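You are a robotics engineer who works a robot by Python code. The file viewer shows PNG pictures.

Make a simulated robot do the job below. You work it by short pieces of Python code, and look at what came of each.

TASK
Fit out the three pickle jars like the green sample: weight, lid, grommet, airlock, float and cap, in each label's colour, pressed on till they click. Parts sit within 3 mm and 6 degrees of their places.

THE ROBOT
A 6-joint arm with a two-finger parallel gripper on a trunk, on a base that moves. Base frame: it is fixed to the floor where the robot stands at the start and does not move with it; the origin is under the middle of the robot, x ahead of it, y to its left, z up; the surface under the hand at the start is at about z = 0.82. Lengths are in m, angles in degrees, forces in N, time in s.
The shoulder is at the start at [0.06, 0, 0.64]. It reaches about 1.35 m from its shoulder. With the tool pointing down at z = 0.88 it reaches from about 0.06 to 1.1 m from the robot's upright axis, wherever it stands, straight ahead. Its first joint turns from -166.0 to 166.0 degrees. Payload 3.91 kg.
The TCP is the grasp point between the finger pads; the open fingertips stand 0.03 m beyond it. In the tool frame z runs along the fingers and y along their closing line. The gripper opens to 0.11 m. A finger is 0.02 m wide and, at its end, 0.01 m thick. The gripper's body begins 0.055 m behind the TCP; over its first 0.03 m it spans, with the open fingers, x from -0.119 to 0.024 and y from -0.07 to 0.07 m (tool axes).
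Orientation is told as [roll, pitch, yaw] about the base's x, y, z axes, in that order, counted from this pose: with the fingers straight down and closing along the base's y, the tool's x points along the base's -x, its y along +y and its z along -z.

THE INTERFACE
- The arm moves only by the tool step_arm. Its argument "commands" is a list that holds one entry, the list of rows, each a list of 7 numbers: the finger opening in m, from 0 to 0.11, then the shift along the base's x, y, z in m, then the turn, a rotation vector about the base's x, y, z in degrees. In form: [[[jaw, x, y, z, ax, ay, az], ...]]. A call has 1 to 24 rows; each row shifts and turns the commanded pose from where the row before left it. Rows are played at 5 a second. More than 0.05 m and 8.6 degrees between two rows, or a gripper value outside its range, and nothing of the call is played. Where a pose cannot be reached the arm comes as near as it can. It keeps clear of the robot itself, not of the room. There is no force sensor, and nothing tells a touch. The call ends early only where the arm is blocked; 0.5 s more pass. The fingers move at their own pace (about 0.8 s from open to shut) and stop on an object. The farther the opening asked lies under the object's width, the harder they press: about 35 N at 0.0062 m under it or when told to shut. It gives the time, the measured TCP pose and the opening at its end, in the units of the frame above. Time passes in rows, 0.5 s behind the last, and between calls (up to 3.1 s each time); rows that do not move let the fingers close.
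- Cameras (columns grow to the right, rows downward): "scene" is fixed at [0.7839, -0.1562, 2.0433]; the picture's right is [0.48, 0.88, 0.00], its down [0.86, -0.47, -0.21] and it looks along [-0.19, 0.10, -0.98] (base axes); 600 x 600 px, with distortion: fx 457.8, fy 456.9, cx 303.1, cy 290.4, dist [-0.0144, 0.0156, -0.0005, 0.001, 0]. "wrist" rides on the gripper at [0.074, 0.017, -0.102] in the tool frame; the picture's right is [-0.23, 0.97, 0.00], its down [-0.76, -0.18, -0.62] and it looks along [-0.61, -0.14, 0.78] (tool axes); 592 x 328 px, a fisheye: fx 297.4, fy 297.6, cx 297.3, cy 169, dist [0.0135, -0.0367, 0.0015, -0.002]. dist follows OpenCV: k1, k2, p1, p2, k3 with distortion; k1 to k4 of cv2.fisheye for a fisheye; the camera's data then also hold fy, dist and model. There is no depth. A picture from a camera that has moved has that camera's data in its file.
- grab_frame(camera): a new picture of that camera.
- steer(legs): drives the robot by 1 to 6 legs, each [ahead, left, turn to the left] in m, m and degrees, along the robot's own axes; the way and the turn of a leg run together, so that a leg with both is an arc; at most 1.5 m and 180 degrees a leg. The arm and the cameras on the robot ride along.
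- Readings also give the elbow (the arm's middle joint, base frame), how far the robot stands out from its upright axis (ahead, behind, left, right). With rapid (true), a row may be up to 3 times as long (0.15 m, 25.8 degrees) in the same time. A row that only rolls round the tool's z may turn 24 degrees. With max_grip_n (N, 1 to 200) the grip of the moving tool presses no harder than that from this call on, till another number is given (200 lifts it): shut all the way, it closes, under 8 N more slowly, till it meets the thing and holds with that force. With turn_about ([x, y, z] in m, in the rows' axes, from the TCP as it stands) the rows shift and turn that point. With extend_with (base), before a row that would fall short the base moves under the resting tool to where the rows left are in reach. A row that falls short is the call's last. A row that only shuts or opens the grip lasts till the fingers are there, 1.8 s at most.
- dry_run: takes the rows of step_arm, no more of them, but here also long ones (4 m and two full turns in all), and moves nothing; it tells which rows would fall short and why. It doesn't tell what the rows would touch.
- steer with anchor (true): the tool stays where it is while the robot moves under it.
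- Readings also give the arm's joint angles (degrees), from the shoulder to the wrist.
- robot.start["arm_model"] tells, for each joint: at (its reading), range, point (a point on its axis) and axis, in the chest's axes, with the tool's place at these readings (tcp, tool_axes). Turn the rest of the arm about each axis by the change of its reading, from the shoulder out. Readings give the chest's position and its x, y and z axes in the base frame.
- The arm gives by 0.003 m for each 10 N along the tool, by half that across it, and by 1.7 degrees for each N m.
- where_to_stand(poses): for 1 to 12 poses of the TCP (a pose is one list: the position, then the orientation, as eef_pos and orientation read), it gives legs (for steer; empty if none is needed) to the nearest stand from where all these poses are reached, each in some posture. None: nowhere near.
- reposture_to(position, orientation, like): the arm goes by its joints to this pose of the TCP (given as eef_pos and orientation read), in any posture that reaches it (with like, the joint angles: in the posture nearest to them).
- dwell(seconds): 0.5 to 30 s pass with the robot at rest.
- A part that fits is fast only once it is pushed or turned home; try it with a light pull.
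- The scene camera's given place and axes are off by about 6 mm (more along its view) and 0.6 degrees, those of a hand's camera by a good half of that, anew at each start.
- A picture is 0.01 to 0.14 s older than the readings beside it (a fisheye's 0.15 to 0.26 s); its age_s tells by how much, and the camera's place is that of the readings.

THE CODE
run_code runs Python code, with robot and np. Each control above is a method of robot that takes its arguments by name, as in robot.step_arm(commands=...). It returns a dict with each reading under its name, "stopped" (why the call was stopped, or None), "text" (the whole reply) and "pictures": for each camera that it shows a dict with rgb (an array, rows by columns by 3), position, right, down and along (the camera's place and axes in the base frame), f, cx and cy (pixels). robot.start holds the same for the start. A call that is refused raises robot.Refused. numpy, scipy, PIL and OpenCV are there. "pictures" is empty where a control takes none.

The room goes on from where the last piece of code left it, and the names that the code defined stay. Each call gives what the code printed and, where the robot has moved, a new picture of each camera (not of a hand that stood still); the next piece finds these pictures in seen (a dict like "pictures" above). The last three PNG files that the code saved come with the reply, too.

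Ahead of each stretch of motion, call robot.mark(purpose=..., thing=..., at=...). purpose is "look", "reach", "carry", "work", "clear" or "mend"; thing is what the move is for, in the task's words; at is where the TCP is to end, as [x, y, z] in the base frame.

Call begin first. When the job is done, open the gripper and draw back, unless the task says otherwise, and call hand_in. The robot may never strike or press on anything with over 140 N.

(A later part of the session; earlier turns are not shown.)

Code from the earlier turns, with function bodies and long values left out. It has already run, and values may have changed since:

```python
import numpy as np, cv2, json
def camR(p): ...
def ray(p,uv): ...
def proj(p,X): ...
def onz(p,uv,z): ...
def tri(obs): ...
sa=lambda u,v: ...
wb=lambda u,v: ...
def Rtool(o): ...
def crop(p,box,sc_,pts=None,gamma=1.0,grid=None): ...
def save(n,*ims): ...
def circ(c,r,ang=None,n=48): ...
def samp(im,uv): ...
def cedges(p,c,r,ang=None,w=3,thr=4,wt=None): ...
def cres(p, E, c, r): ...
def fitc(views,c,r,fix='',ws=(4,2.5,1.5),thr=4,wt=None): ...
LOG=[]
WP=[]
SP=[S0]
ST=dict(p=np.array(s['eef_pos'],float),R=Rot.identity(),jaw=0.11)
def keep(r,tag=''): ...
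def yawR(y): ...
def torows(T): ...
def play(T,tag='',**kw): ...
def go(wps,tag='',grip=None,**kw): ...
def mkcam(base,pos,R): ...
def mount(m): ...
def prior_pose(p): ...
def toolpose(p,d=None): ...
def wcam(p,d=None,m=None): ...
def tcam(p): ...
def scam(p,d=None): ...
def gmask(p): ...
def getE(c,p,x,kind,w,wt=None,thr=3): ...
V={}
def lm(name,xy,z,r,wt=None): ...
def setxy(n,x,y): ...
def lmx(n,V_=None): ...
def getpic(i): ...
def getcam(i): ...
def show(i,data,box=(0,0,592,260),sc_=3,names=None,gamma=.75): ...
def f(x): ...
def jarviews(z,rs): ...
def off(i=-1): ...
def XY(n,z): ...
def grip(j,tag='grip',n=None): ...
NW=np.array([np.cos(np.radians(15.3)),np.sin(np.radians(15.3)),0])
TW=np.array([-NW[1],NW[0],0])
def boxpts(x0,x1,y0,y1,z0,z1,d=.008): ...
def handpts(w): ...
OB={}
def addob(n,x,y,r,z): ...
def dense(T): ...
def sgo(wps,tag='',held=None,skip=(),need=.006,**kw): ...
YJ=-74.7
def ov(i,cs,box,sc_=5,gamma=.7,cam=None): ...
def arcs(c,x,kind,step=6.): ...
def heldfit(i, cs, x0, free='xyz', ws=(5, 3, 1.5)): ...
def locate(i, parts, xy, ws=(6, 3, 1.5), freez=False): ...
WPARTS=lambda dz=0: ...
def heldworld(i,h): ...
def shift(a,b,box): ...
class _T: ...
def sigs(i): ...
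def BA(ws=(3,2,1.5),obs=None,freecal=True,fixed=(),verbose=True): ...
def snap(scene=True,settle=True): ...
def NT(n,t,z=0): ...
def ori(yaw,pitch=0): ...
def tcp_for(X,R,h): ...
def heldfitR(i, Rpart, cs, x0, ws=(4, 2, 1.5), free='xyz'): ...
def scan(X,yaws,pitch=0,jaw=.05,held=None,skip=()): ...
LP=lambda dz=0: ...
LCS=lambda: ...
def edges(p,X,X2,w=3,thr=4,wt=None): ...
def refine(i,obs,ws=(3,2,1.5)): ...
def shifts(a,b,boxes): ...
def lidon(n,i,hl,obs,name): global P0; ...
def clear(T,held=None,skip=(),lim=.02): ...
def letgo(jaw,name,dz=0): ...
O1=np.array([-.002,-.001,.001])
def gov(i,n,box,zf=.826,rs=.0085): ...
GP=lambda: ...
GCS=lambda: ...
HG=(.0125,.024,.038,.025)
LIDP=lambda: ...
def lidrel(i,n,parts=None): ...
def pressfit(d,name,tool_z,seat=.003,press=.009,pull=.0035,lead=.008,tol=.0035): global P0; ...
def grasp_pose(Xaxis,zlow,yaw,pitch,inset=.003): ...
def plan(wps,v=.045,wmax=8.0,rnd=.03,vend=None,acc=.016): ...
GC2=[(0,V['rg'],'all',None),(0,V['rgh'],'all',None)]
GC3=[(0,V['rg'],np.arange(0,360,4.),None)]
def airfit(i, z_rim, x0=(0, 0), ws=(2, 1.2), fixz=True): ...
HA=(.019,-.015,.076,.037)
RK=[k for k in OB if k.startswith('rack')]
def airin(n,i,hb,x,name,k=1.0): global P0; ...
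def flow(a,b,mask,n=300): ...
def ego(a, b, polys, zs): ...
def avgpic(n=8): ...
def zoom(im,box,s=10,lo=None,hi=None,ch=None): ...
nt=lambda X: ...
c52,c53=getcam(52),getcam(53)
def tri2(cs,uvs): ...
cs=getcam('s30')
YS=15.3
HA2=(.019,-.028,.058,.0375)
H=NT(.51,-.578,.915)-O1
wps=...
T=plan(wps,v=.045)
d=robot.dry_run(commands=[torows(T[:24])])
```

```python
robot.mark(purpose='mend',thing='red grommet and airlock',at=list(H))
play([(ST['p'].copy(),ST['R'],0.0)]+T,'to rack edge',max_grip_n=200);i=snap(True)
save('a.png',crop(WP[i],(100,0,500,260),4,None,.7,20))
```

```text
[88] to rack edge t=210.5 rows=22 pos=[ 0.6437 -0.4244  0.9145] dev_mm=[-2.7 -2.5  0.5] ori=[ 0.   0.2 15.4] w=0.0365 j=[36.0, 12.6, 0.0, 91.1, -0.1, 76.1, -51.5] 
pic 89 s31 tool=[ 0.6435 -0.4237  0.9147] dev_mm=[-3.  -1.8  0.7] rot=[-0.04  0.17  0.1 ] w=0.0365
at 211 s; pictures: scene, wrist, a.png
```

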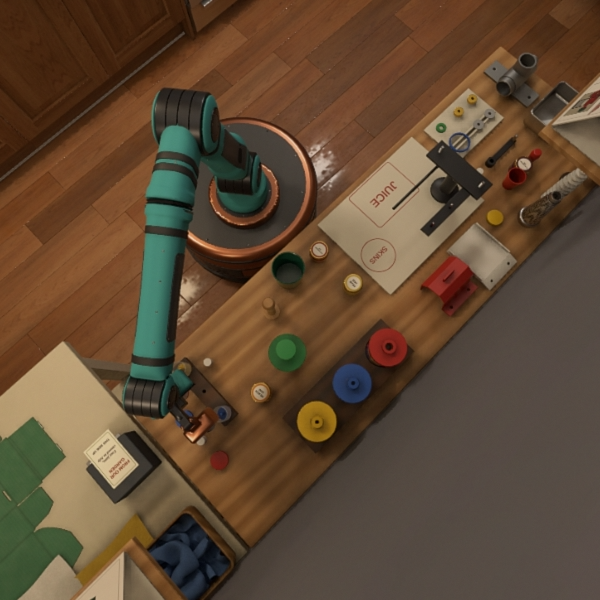

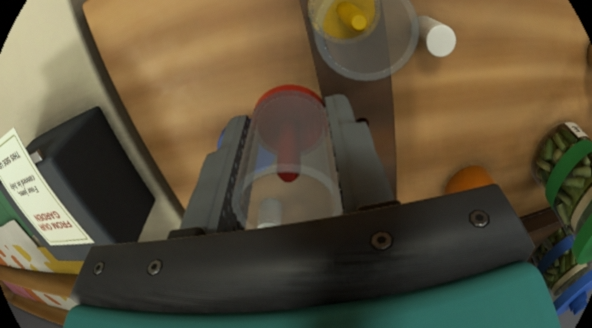

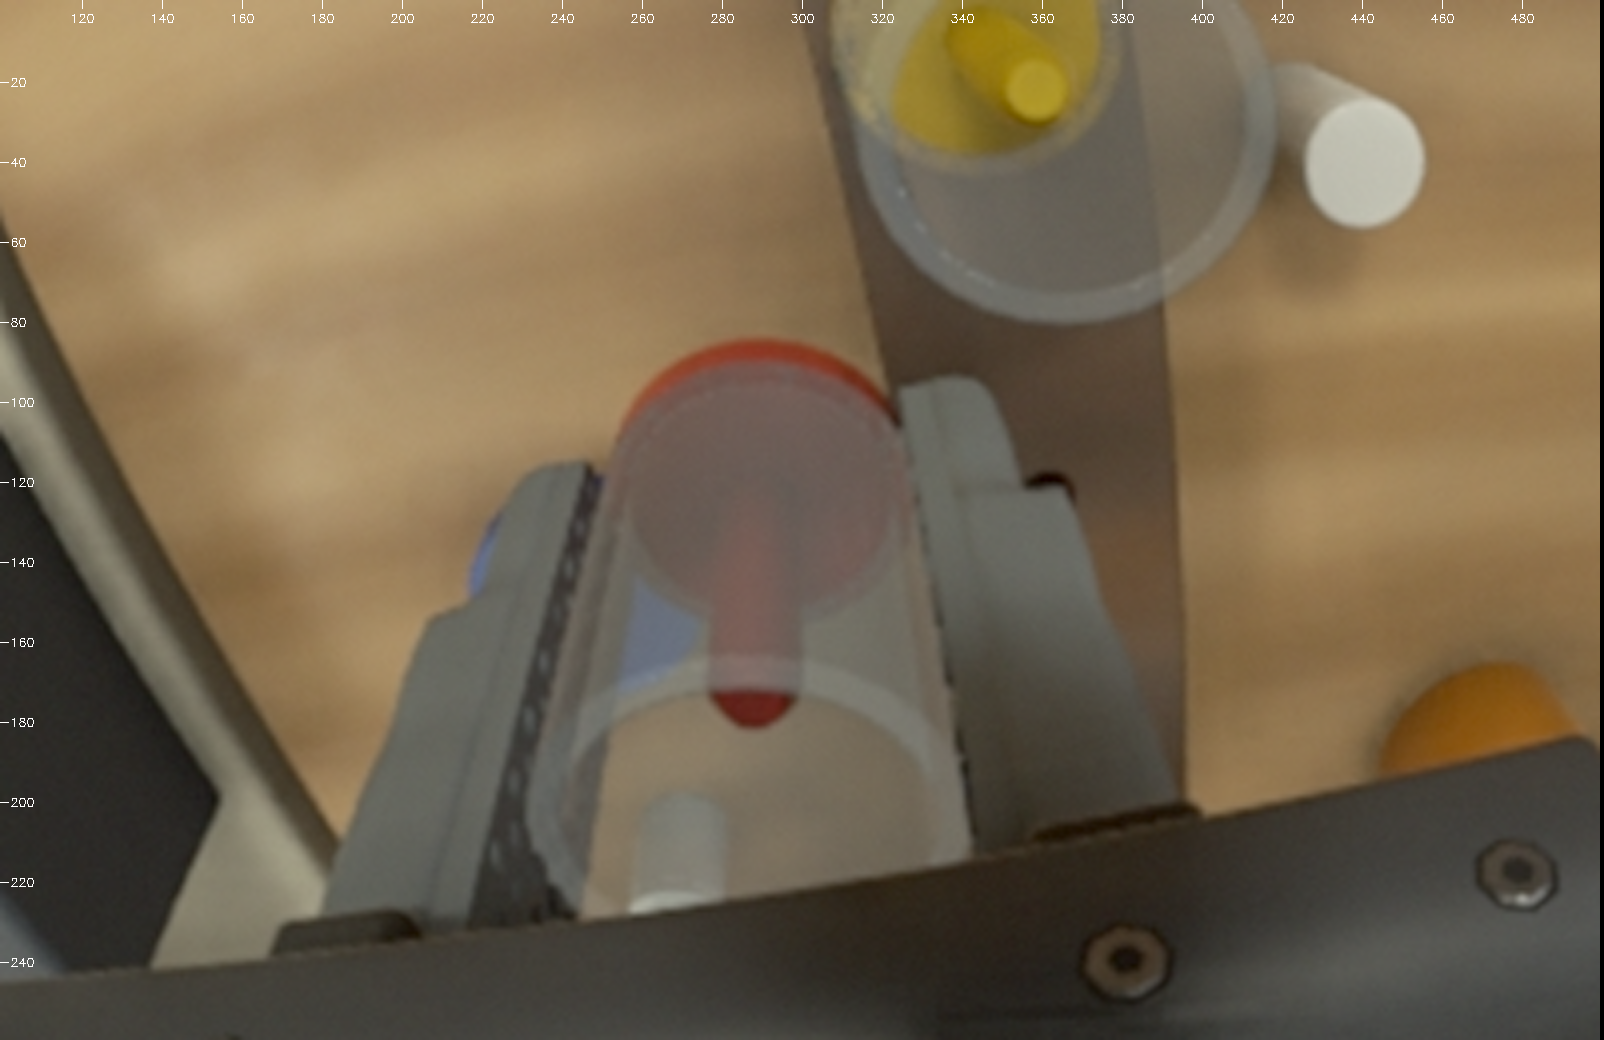

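```python
c=getcam(i);E=onz(c,np.array([(302.7,10),(311,45),(316.6,70),(320.6,87)]),.846);print(nt(E),nt(onz(c,np.array([(391,82),(394.5,130),(396,180)]),.846)))
t,R=toolpose(WP[i]);print(nt(t))
hr,hb=airfit(i,-0.0274,x0=(0,0),ws=(1.5,1.2))[:2];print(hr,hb)
te=float(np.mean(E[:,:2]@TW[:2]));gt=float(heldworld(i,np.r_[.0003,.0001,.04])[:2]@TW[:2]);gap=te-gt-.0124;print('gap',gap)
TW3=np.r_[TW[:2],0];NW3=np.r_[NW[:2],0];RS=ST['R']
PS=ST['p']+TW3*gap;PS[2]=.8818   # flange just touching the face
robot.mark(purpose='mend',thing='red grommet',at=list(PS))
go([(PS-TW3*.002+[0,0,.012],),(PS-TW3*.002,)],'down beside edge',v=.012,acc=.006,vend=.003,rnd=.002);a0=snap(True)
play([(PS+TW3*.001,RS,0.0),(PS+TW3*.0035,RS,0.0)],'touch edge');a=snap(True)
print(nt(toolpose(WP[a0])[0]),nt(toolpose(WP[a])[0]),nt(PS))
shifts(a0,a,dict(air=(270,152,310,185),yel=(330,0,400,50),flt=(430,30,490,90),tab=(150,20,260,90)))
save('a.png',*[crop(WP[q],(200,0,500,240),3,None,.7,20) for q in(a0,a)])
save('b.png',*[crop(SP[q],(150,340,260,440),8,None,.7,10) for q in(-3,-1)])
```

```text
[[ 0.4626 -0.5607  0.846 ]
 [ 0.4836 -0.5606  0.846 ]
 [ 0.4993 -0.5607  0.846 ]
 [ 0.5105 -0.5605  0.846 ]] [[ 0.5156 -0.5171  0.846 ]
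 [ 0.551  -0.517   0.846 ]
 [ 0.5966 -0.5171  0.846 ]]
[[ 0.5089 -0.5785  0.9147]]
[-0.0005 -0.0003 -0.0274] [-0.0008 -0.0001  0.0358]
gap 0.005390700399992643
[89] down beside edge t=212.4 rows=5 pos=[ 0.643  -0.4202  0.8821] dev_mm=[-2.5 -1.5  0.3] ori=[ 0.   0.2 15.4] w=0.0365 j=[35.8, 12.9, 0.0, 94.2, -0.1, 72.8, -51.2] 
pic 90 s32 tool=[ 0.6426 -0.4199  0.8821] dev_mm=[-2.9 -1.2  0.3] rot=[-0.04  0.19  0.09] w=0.0365
[90] touch edge t=213.7 rows=2 pos=[ 0.6423 -0.4171  0.8812] dev_mm=[-1.8 -3.7 -0.6] ori=[-0.8  0.  15.3] w=0.0365 j=[35.5, 12.5, 0.0, 94.7, -0.6, 71.9, -50.7] 
pic 91 s33 tool=[ 0.6419 -0.4179  0.8812] dev_mm=[-2.2 -4.5 -0.6] rot=[-0.98 -0.12  0.1 ] w=0.0365
[[ 0.509  -0.5745  0.8821]] [[ 0.5089 -0.5725  0.8812]] [[ 0.5122 -0.5722  0.8818]]
90 91 [('air', array([-0.12, -0.01])), ('yel', array([-4.45, -0.18])), ('flt', array([-0.73,  0.62])), ('tab', array([-0.29, -0.28]))]
at 214 s; pictures: scene, wrist, a.png, b.png
```

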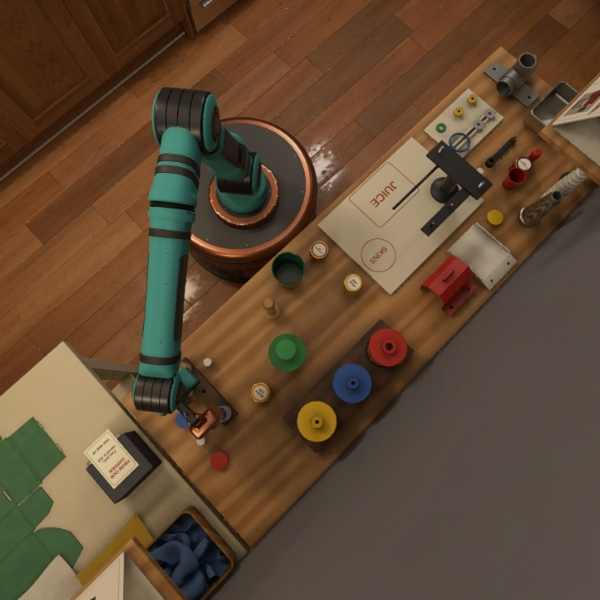

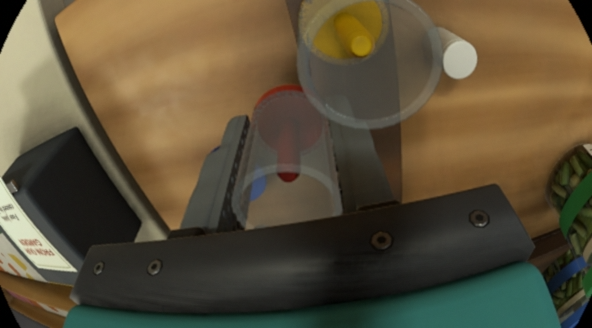

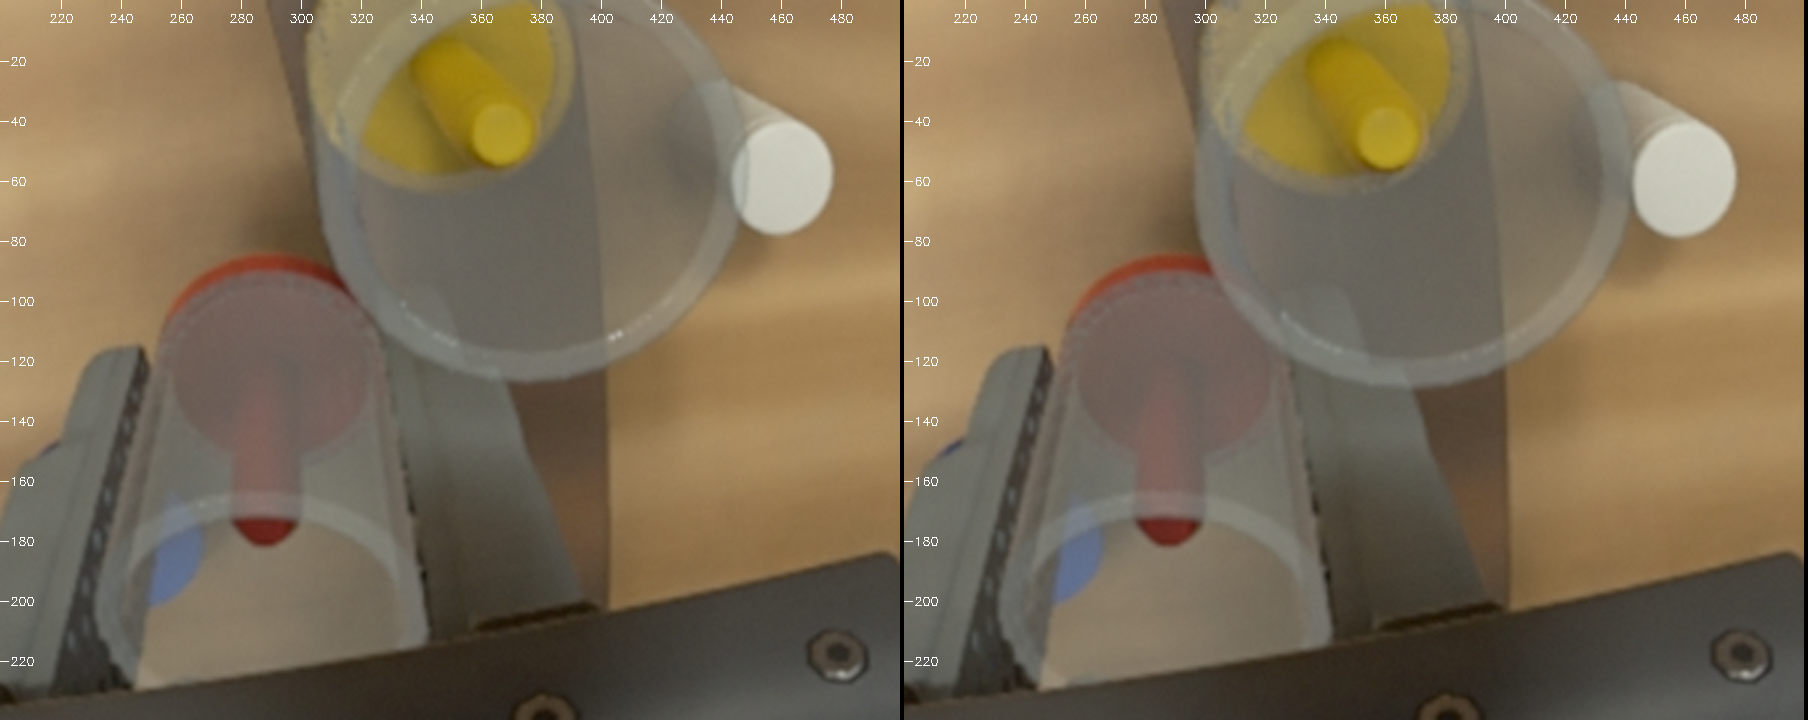

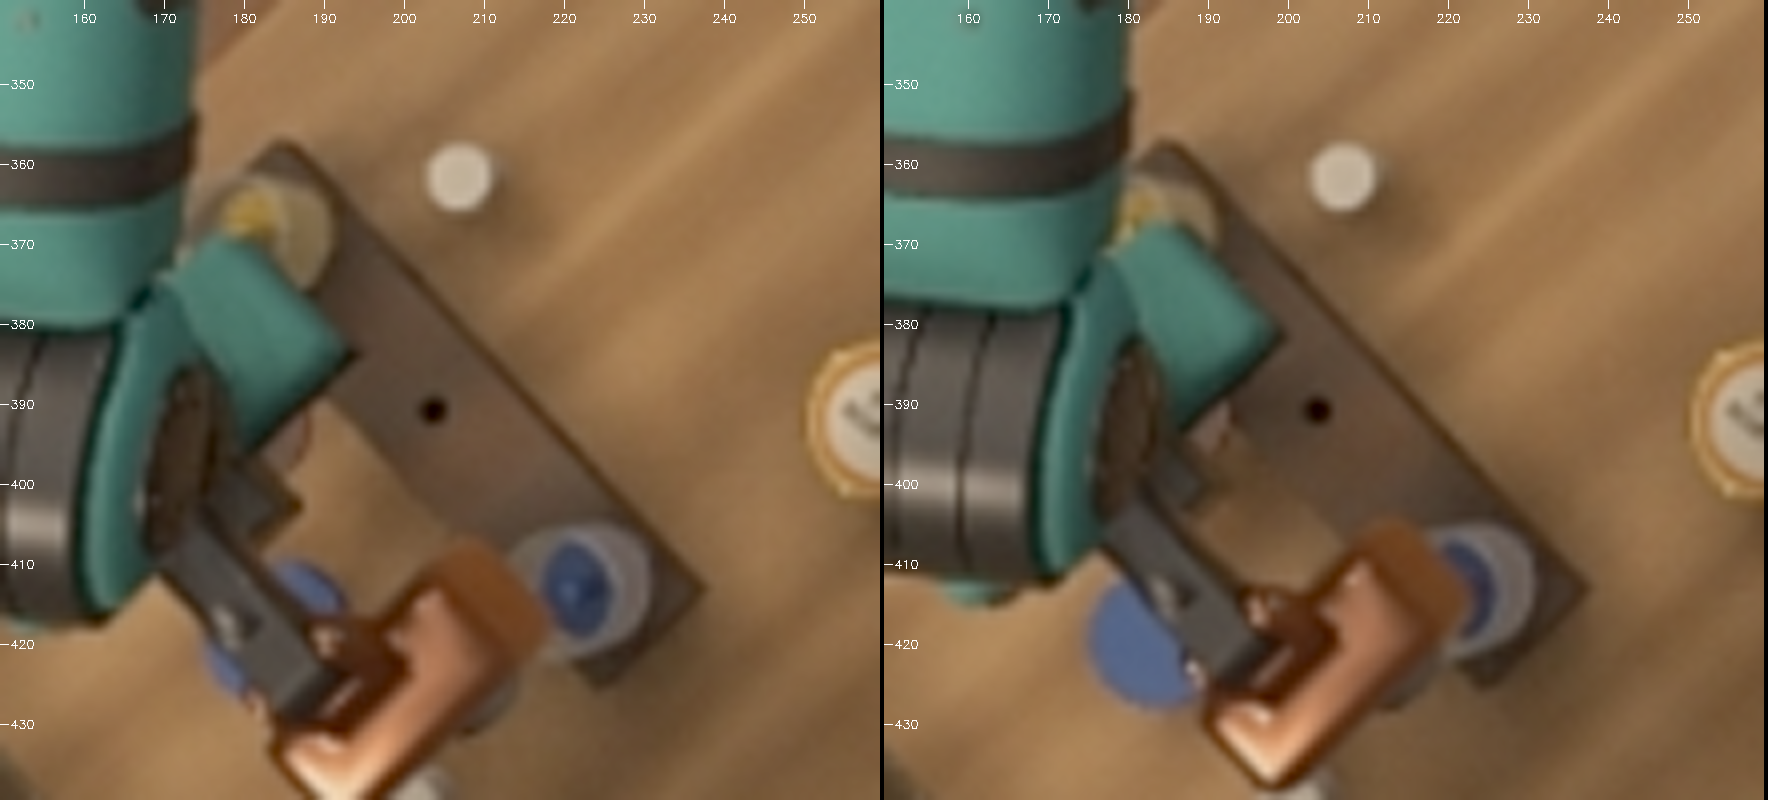

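```python
robot.mark(purpose='mend',thing='red grommet',at=list(PS+[0,0,.004]))
Q=PS+TW3*.0098
r=play([(PS+TW3*.0065,RS,0.0),(Q,RS,0.0)],'lean grommet on edge');a=snap(False)
z0=.5*(r['eef_pos'][2]+toolpose(WP[a])[0][2]);print('z0',z0,nt(toolpose(WP[a])[0]))
shifts(a0,a,dict(air=(270,152,310,185),base=(256,84,300,110)))
pics=[a]
for dz in(.005,.008,.011,.014,.017):
    r=play([(.5*(ST['p']+Q+[0,0,dz]),RS,0.0),(Q+[0,0,dz],RS,0.0)],'draw up')
    print('  rise',round((r['eef_pos'][2]-z0)*1e3,1),nt(np.array(r['eef_pos'])))
    if r['eef_pos'][2]-z0>.0028:break
b=snap(False);shifts(a,b,dict(air=(270,152,310,185),base=(256,84,300,110)))
save('a.png',*[crop(WP[q],(200,0,500,240),3,None,.7,20) for q in(a,b)])
```

```text
[91] lean grommet on edge t=215.0 rows=2 pos=[ 0.6419 -0.418   0.8816] dev_mm=[ -0.5 -10.7  -0.2] ori=[-2.2 -0.1 15.3] w=0.0365 j=[35.1, 11.8, 0.0, 95.5, -1.5, 70.6, -49.9] 
pic 92 s33 tool=[ 0.6416 -0.4166  0.8823] dev_mm=[-0.9 -9.3  0.5] rot=[-2.26 -0.63 -0.06] w=0.0365
z0 0.881950428170017 [[ 0.5089 -0.5712  0.8823]]
90 92 [('air', array([ 0.03, -0.13])), ('base', array([-5.03,  3.38]))]
[92] draw up t=216.2 rows=2 pos=[ 0.6404 -0.4164  0.8836] dev_mm=[-2.  -9.1 -3.2] ori=[-2.3  0.4 15.3] w=0.0366 j=[35.1, 11.8, 0.0, 95.5, -1.9, 70.9, -49.8] 
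  rise 1.6 [[ 0.5078 -0.5706  0.8836]]
[92] draw up t=216.7 rows=2 pos=[ 0.6392 -0.4175  0.8848] dev_mm=[ -3.2 -10.2  -5. ] ori=[-2.4  0.7 15.2] w=0.0365 j=[35.0, 11.7, 0.0, 95.4, -2.2, 71.2, -49.6] 
  rise 2.8 [[ 0.5064 -0.5714  0.8848]]
pic 93 s33 tool=[ 0.6387 -0.4156  0.8859] dev_mm=[-3.7 -8.3 -3.9] rot=[-2.43  0.19  0.1 ] w=0.0365
92 93 [('air', array([ 0.19, -0.11])), ('base', array([-1.86,  1.38]))]
at 217 s; pictures: scene, wrist, a.png
```

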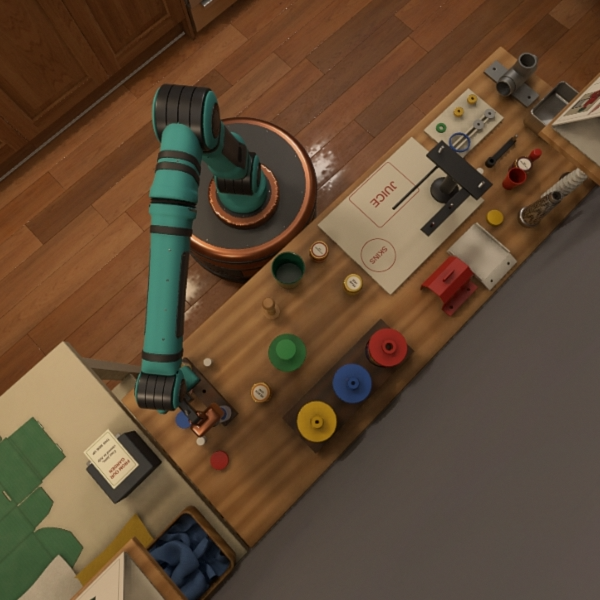

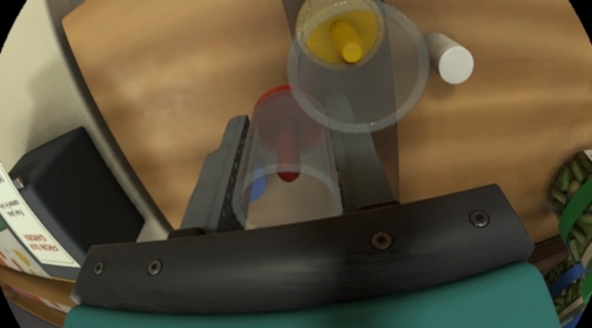

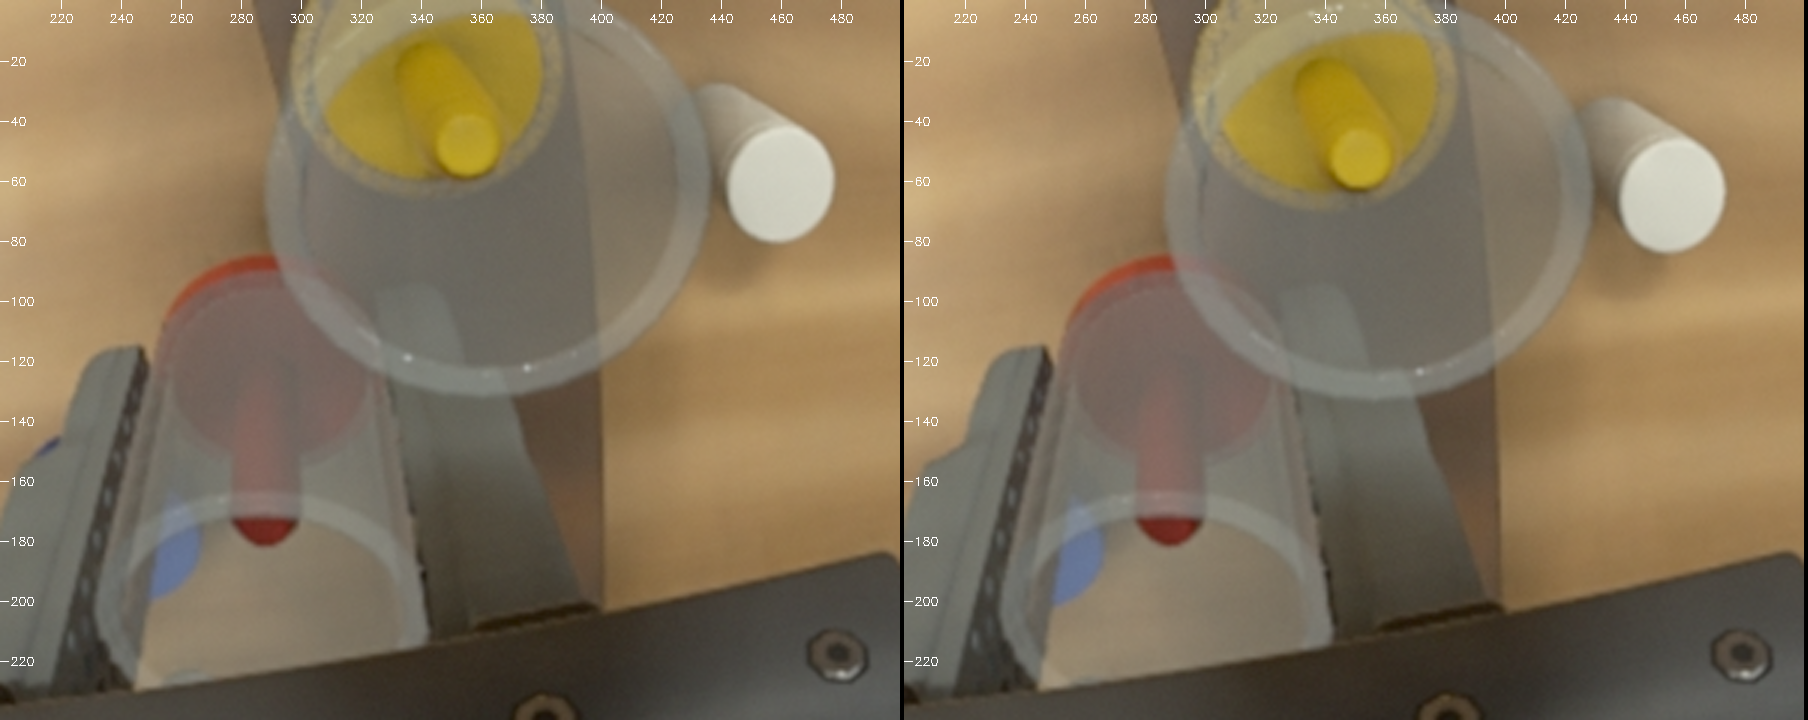

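```python
Pz=PS.copy();Pz[2]=.8855
robot.mark(purpose='mend',thing='red grommet',at=list(Pz-TW3*.008))
play([(Pz+TW3*.005+[0,0,.002],RS,0.0),(Pz+TW3*.001,RS,0.0),(Pz-TW3*.003,RS,0.0),(Pz-TW3*.008,RS,0.0)],'off edge');b=snap(True)
save('a.png',*[crop(WP[q],(220,40,360,200),6,None,.7,20) for q in(a0,b)])
```

```text
[93] off edge t=218.5 rows=4 pos=[ 0.6434 -0.4245  0.8856] dev_mm=[-3.7 -0.   0.1] ori=[ 0.1  0.  15.4] w=0.0365 j=[36.1, 13.3, 0.0, 93.3, 0.0, 73.3, -51.5] 
pic 94 s34 tool=[ 0.6438 -0.4254  0.8855] dev_mm=[-3.3 -1.   0. ] rot=[-0.04  0.08  0.11] w=0.0365
at 219 s; pictures: scene, wrist, a.png
```

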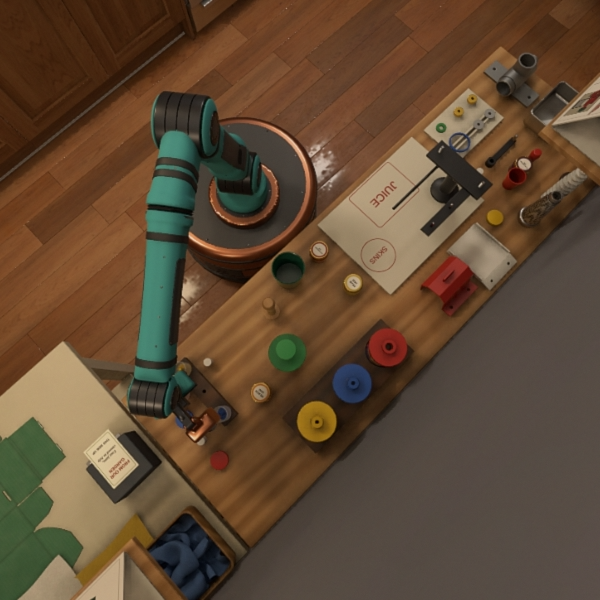

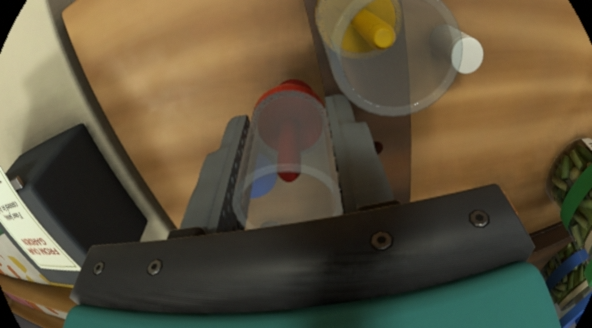

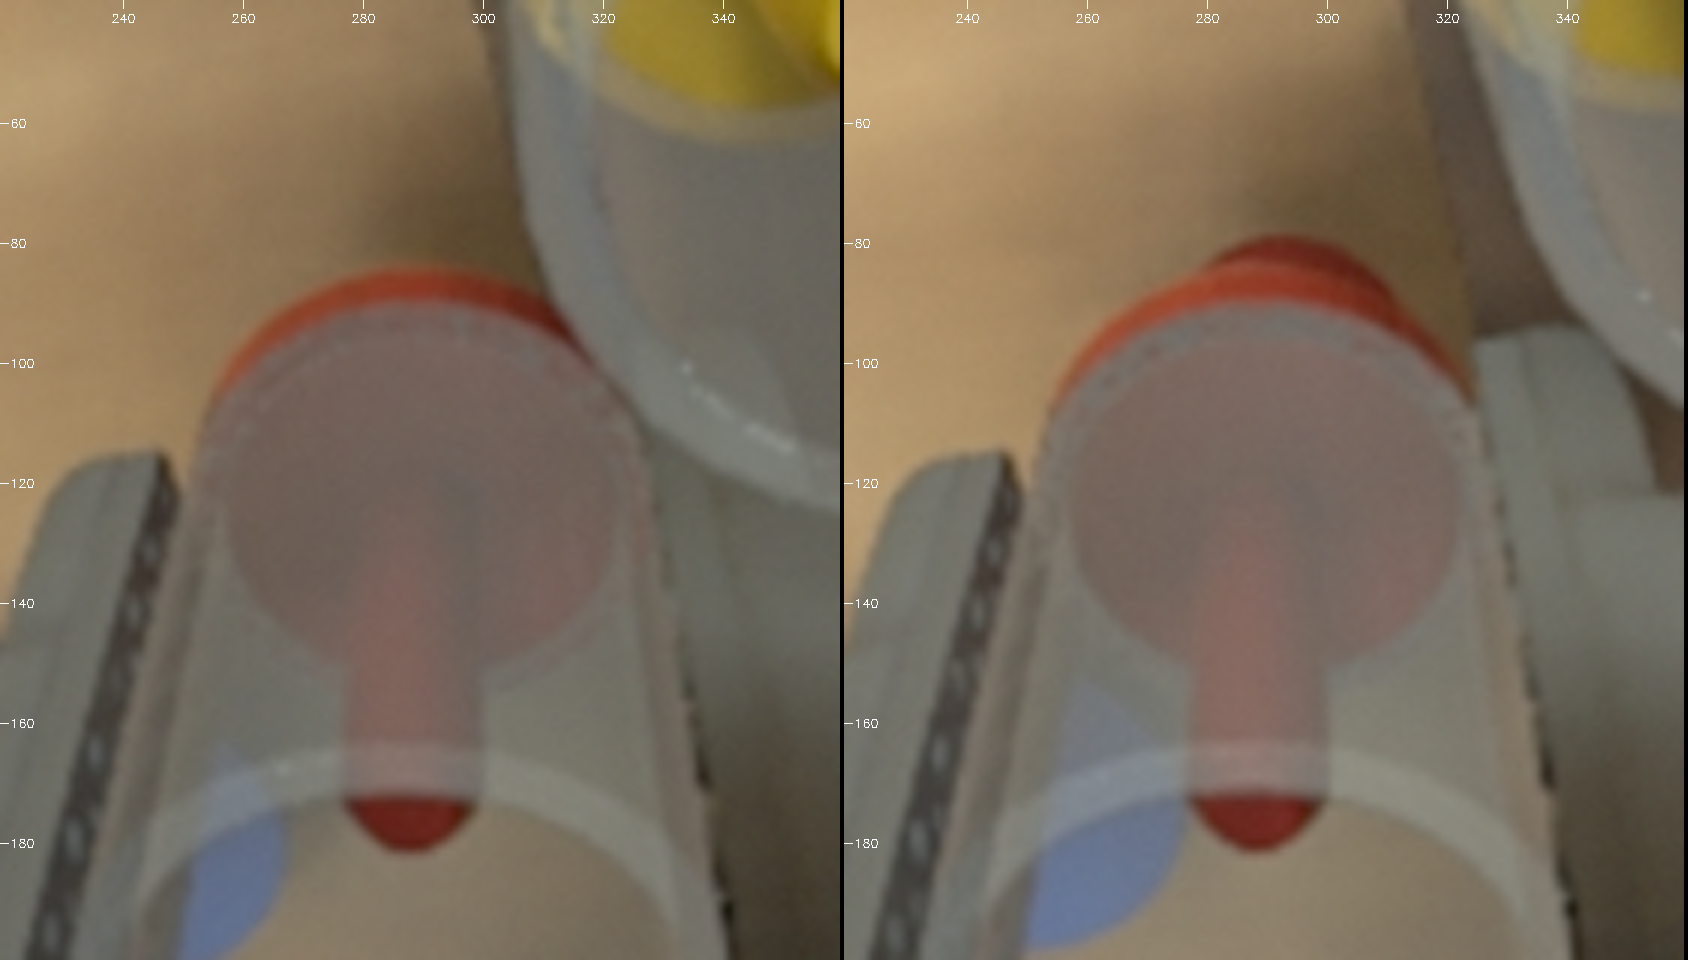

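```python
O2=np.array([-.0028,-.0012,.0003])
G0=NT(.502,-.596,.8835)-O2
robot.mark(purpose='mend',thing='red grommet',at=list(G0))
go([(G0,)],'guide grommet clear',v=.007,acc=.004)
H=NT(.5402,-.5391,.9075)-O2
robot.mark(purpose='mend',thing='red airlock',at=list(H))
wps=[(G0+[0,0,.06],),(H+[0,0,.03],YJ),(H,YJ)]
T=plan(wps,v=.03,acc=.010,rnd=.02,vend=.004);print(len(T),clear(dense(T[2:]),HA2,RK))
if all(v[0]>.004 for v in clear(dense(T[2:]),HA2,RK).values()):
    play(T,'over rack hole');i=snap(True)
    save('a.png',crop(WP[i],(80,0,520,260),4,None,.7,20))
```

```text
[94] guide grommet clear t=220.2 rows=4 pos=[ 0.6427 -0.4421  0.8845] dev_mm=[-1.6 -0.9  1.3] ori=[ 0.4  0.  15.5] w=0.0365 j=[37.3, 14.2, 0.0, 92.2, 0.2, 73.7, -52.9] 
17 {('fingers', 'aY'): (0.0164, 0), ('fingers', 'aB'): (0.0146, 25)}
[94] over rack hole t=224.0 rows=17 pos=[ 0.6648 -0.3779  0.907 ] dev_mm=[-1.3 -1.7 -0.2] ori=[  0.    0.2 -74.4] w=0.0365 j=[32.1, 11.9, 0.0, 92.8, 0.2, 75.1, 42.2] 
pic 95 s35 tool=[ 0.6651 -0.3776  0.9076] dev_mm=[-1.1 -1.3  0.4] rot=[ 0.22 -0.03  0.32] w=0.0365
at 225 s; pictures: scene, wrist, a.png
```

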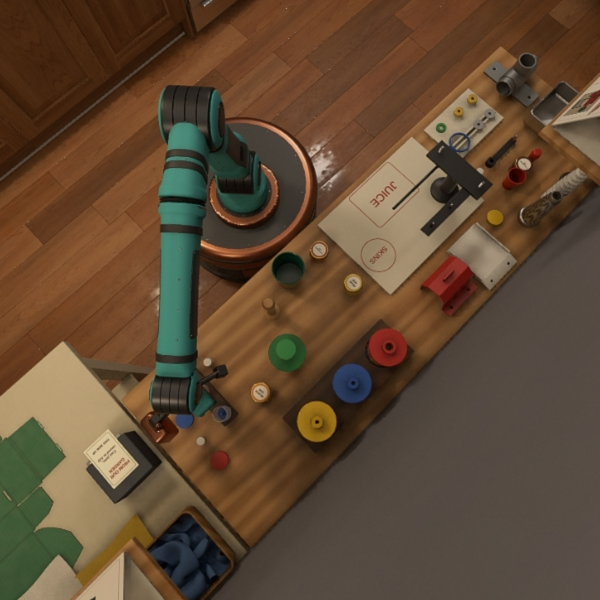

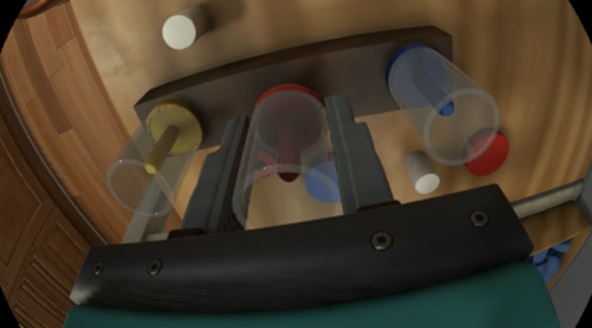

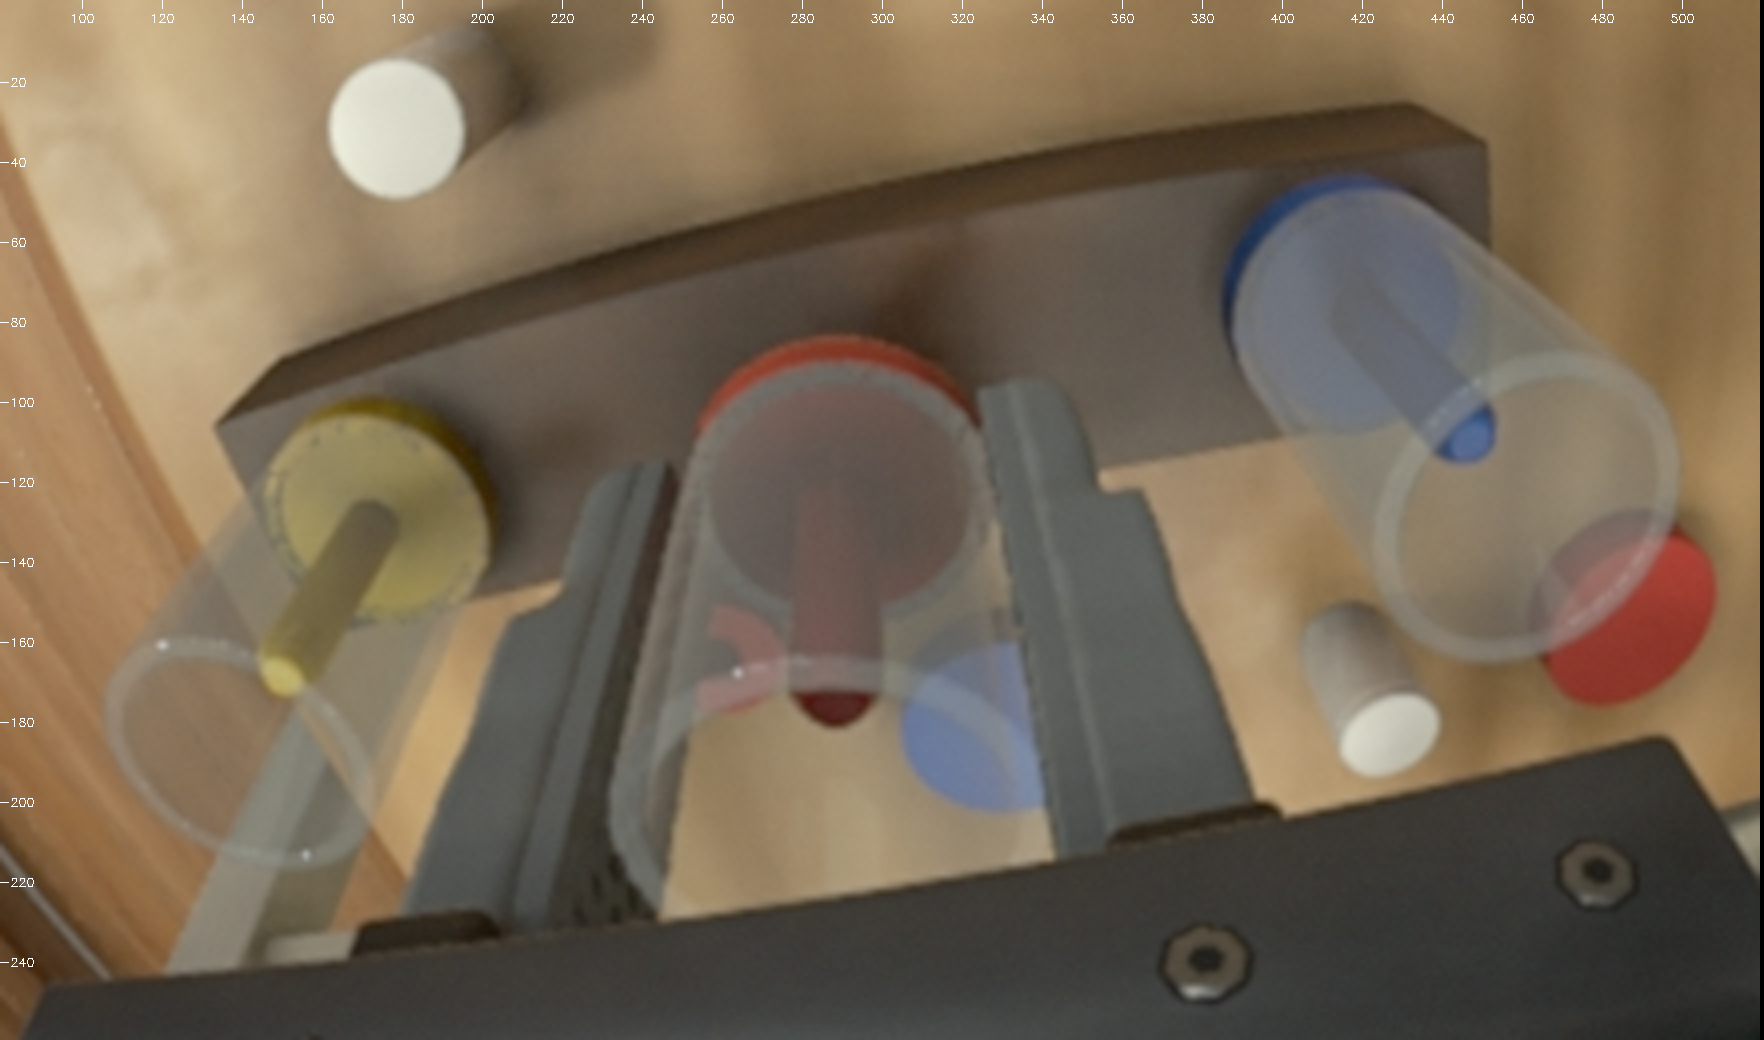

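```python
c=getcam(i)
A=nt(onz(c,np.array([(133.2,106.2),(451.2,35),(200,149.3),(356,116.8),(400,108.7)]),.846));B=nt(onz(c53,np.array([(126.7,113),(461.7,39),(197,157),(366,124),(411,117)]),.846));print(A,B)
ref=nt(heldworld(53,np.r_[.0004,0,.0497]))[0];print(ref)
dn=A[:2,0].mean()-B[:2,0].mean();dt=.5*(A[:2,1].mean()+A[2:,1].mean()-B[:2,1].mean()-B[2:,1].mean())
hole=ref[:2]+[dn,dt];hr,hb=airfit(i,-0.0274,x0=(0,0),ws=(1.5,1.2))[:2];print(hr,hb)
now=nt(heldworld(i,np.r_[-.0003,0,.057]))[0];print('hole',hole,'stem',now)
g=locate(i,[(V['zg'],V['rg'],'all',None)],NT(.501,-.596,0)[:2]);print(nt(onz(c,np.array([(257,163.5)]),V['zg'])))
```

```text
[[ 0.4411 -0.5185  0.846 ]
 [ 0.6419 -0.518   0.846 ]
 [ 0.4735 -0.5623  0.846 ]
 [ 0.5778 -0.5621  0.846 ]
 [ 0.6062 -0.5618  0.846 ]] [[ 0.4396 -0.517   0.846 ]
 [ 0.6409 -0.5166  0.846 ]
 [ 0.4726 -0.5603  0.846 ]
 [ 0.5797 -0.5609  0.846 ]
 [ 0.6075 -0.5615  0.846 ]]
[ 0.5397 -0.5382  0.8471]
[-0.0006  0.0001 -0.0274] [-0.0004 -0.0001  0.0358]
hole [ 0.5409 -0.5395] stem [ 0.5419 -0.5398  0.8506]
[[ 0.5038 -0.5916  0.8336]]
at 225 s; pictures: none, as the robot has not moved
```

```python
P0=ST['p']+NT(-.001,.0003,0);P0[2]=.8825;R_=ST['R']
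robot.mark(purpose='mend',thing='red airlock',at=list(P0))
r=play([(P0+[0,0,dz],R_,0.0) for dz in(.024,.020,.0155)],'enter')
if r['eef_pos'][2]>P0[2]+.0185: print('blocked');snap(False)
else:
    play([(P0+[0,0,dz],R_,0.0) for dz in(.009,.003,0.0)]+[(P0,R_,.048)],'set, open')
    H=NT(.503,-.593,.892)-O1
    robot.mark(purpose='mend',thing='red grommet',at=list(H))
    wps=[(P0+[0,0,.068],None,.048),(H+[0,0,.045],None,.040),(H,None,.036)]
    T=plan(wps,v=.035,acc=.014,rnd=.015);addob('aR',*XY('aR',0)[:2],.019,.909);w=clear(dense(T[2:]),None,[]);print(len(T),w)
    if all(v[0]>.002 for v in w.values()):
        play(T,'gR hover');i=snap(True)
        save('a.png',crop(WP[i],(150,0,450,240),4,None,.7,20))
```

```text
[95] enter t=225.6 rows=3 pos=[ 0.6639 -0.377   0.8988] dev_mm=[-1.2 -0.8  0.8] ori=[  0.    0.2 -74.4] w=0.0365 j=[32.1, 12.0, 0.0, 93.7, 0.2, 74.2, 42.2] 
[95] set, open t=226.9 rows=4 pos=[ 0.6628 -0.377   0.8832] dev_mm=[-2.3 -0.8  0.7] ori=[  0.    0.3 -74.9] w=0.0477 j=[32.2, 12.3, 0.0, 94.9, 0.2, 72.8, 42.6] 
7 {('fingers', 'aY'): (0.012, 0), ('fingers', 'aB'): (0.0127, 0), ('fingers', 'aR'): (0.0036, 3)}
[95] gR hover t=228.9 rows=7 pos=[ 0.6408 -0.4379  0.8918] dev_mm=[-2.8  0.4  0.8] ori=[  0.1  -0.1 -74.8] w=0.0364 j=[37.1, 13.6, 0.0, 92.2, 0.0, 73.9, 37.7] 
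pic 96 s36 tool=[ 0.6408 -0.4383  0.8923] dev_mm=[-2.8 -0.   1.3] rot=[-0.06 -0.07 -0.15] w=0.0364
at 229 s; pictures: scene, wrist, a.png
```

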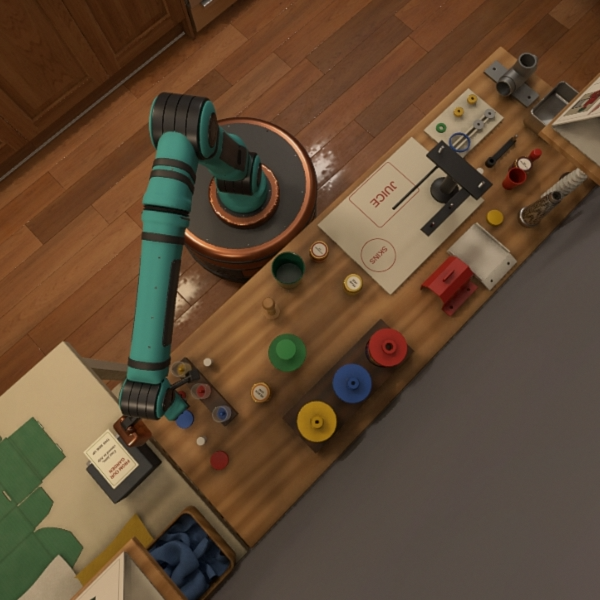

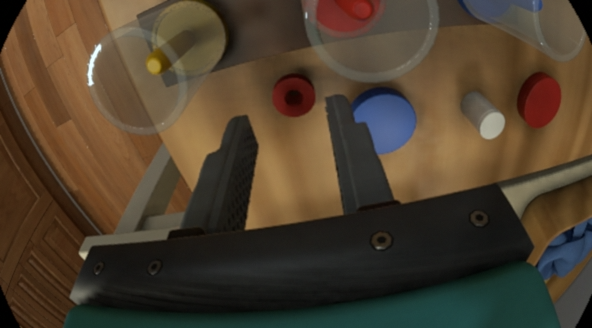

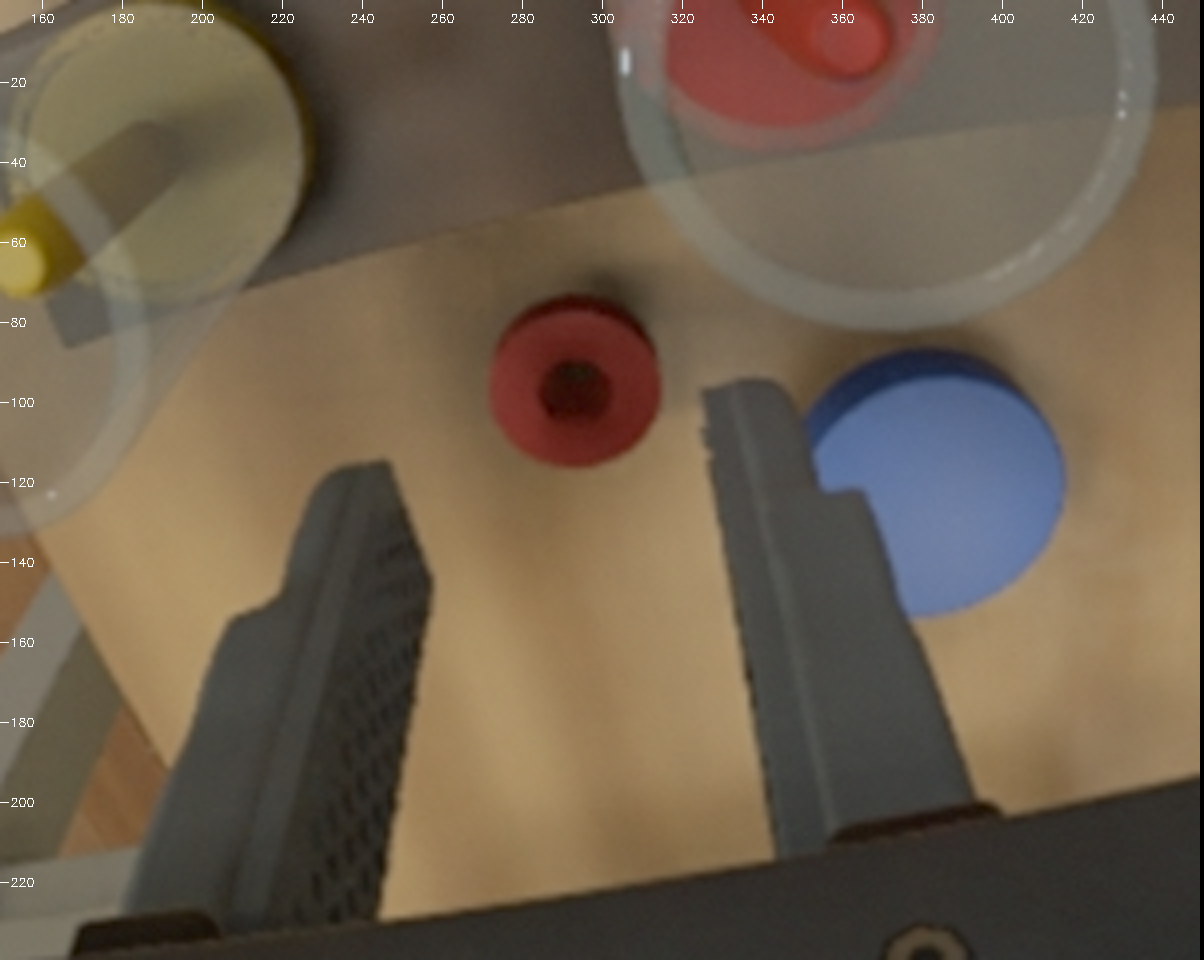

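```python
print(GP,GCS,GC2,GC3,HG)
x,Es,q=locate(i,[(V['zg'],V['rg'],np.r_[-100:101:5],None),(V['zg'],V['rgh'],'all',None)],NT(.503,-.593,0)[:2]);print(x,q,nt(x))
t,R=toolpose(WP[i]);print(R.T@(np.r_[x[:2],V['zg']]-t))
Gp=ST['p']+np.r_[x[:2]-t[:2],0];Gp[2]=.858
T=plan([(Gp+[0,0,.015],),(Gp,)],v=.014,acc=.006,vend=.004);print(clear(dense(T),None,[]))
save('a.png',ov(i,[[np.r_[x[:2],V['zg'],V['rg']],np.r_[x[:2],V['zg'],V['rgh']]]],(250,50,340,140),8))
```

```text
<function <lambda> at 0x7fcadd5ff560> <function <lambda> at 0x7fcadd5fc540> [(0, np.float64(0.012369291343128763), 'all', None), (0, 0.0045, 'all', None)] [(0, np.float64(0.012369291343128763), array([  0.,   4.,   8.,  12.,  16.,  20.,  24.,  28.,  32.,  36.,  40.,  44.,  48.,  52.,  56.,  60.,  64.,  68.,  72.,  76.,  80.,  84.,  88.,  92.,  96.,
       100., 104., 108., 112., 116., 120., 124., 128., 132., 136., 140., 144., 148., 152., 156., 160., 164., 168., 172., 176., 180., 184., 188., 192., 196.,
       200., 204., 208., 212., 216., 220., 224., 228., 232., 236., 240., 244., 248., 252., 256., 260., 264., 268., 272., 276., 280., 284., 288., 292., 296.,
       300., 304., 308., 312., 316., 320., 324., 328., 332., 336., 340., 344., 348., 352., 356.]), None)] (0.0125, 0.024, 0.038, 0.025)
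[ 0.6425 -0.4386  0.    ] 0.91 [[ 0.504  -0.5926  0.    ]]
[-0.0006  0.0015  0.0587]
{('fingers', 'rack1'): (0.0171, 3), ('fingers', 'rack3'): (0.0173, 8), ('fingers', 'rack2'): (0.0194, 3), ('fingers', 'cB'): (0.0055, 9), ('body', 'aY'): (0.0122, 9), ('body', 'aR'): (0.012, 9), ('bracket', 'box1'): (0.0178, 9)}
at 229 s; pictures: a.png
```

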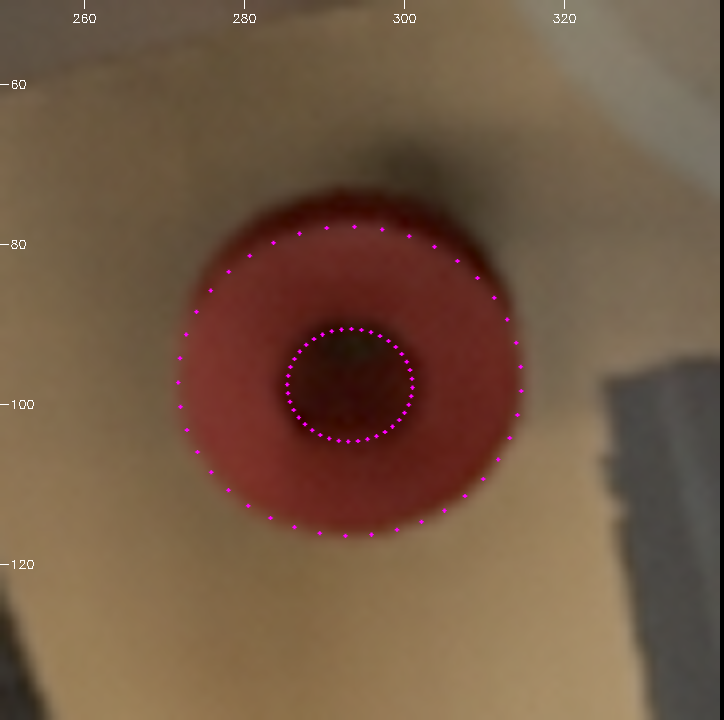

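```python
Gp[2]=.8573
robot.mark(purpose='mend',thing='red grommet',at=list(Gp))
T=plan([(Gp+[0,0,.015],),(Gp,)],v=.014,acc=.006,vend=.004);play(T+[(Gp,ST['R'],0.0)],'gR down, grip')
H=np.array([.7965,.0700,1.002])
wps=[(Gp+[0,0,.10],),(NT(.70,-.49,1.01),),(NT(.78,-.34,1.025),),(H+[0,0,.023],),(H,)]
robot.mark(purpose='mend',thing='red grommet',at=list(H))
T=plan(wps,vend=.004);w=clear(dense(T[2:]),HG,[]);print(len(T),w)
if all(v[0]>.004 for v in w.values()) and LOG[-1]['w']>.02:
    play(T,'gR over lid');i=snap(True)
    hg=heldfit(i,GC2,np.r_[0,0,.0245],free='xyz');print(hg[0],hg[2]);print(lidrel(i,'R',LIDP()[:3]))
    save('a.png',crop(WP[i],(200,0,385,220),5,None,.7,20))
```

```text
[96] gR down, grip t=231.3 rows=6 pos=[ 0.6435 -0.44    0.8573] dev_mm=[-1.8 -1.4  0. ] ori=[  0.    0.  -74.8] w=0.0242 j=[37.0, 14.6, 0.0, 94.5, 0.0, 70.7, 37.8] 
19 {('held', 'aR'): (0.0171, 2), ('held', 'jYc'): (0.0163, 17), ('held', 'jBc'): (0.02, 23), ('held', 'jRc'): (-0.003, 33), ('fingers', 'jRc'): (0.005, 33), ('held', 'jR'): (0.016, 33)}
at 231 s; pictures: scene, wrist
```

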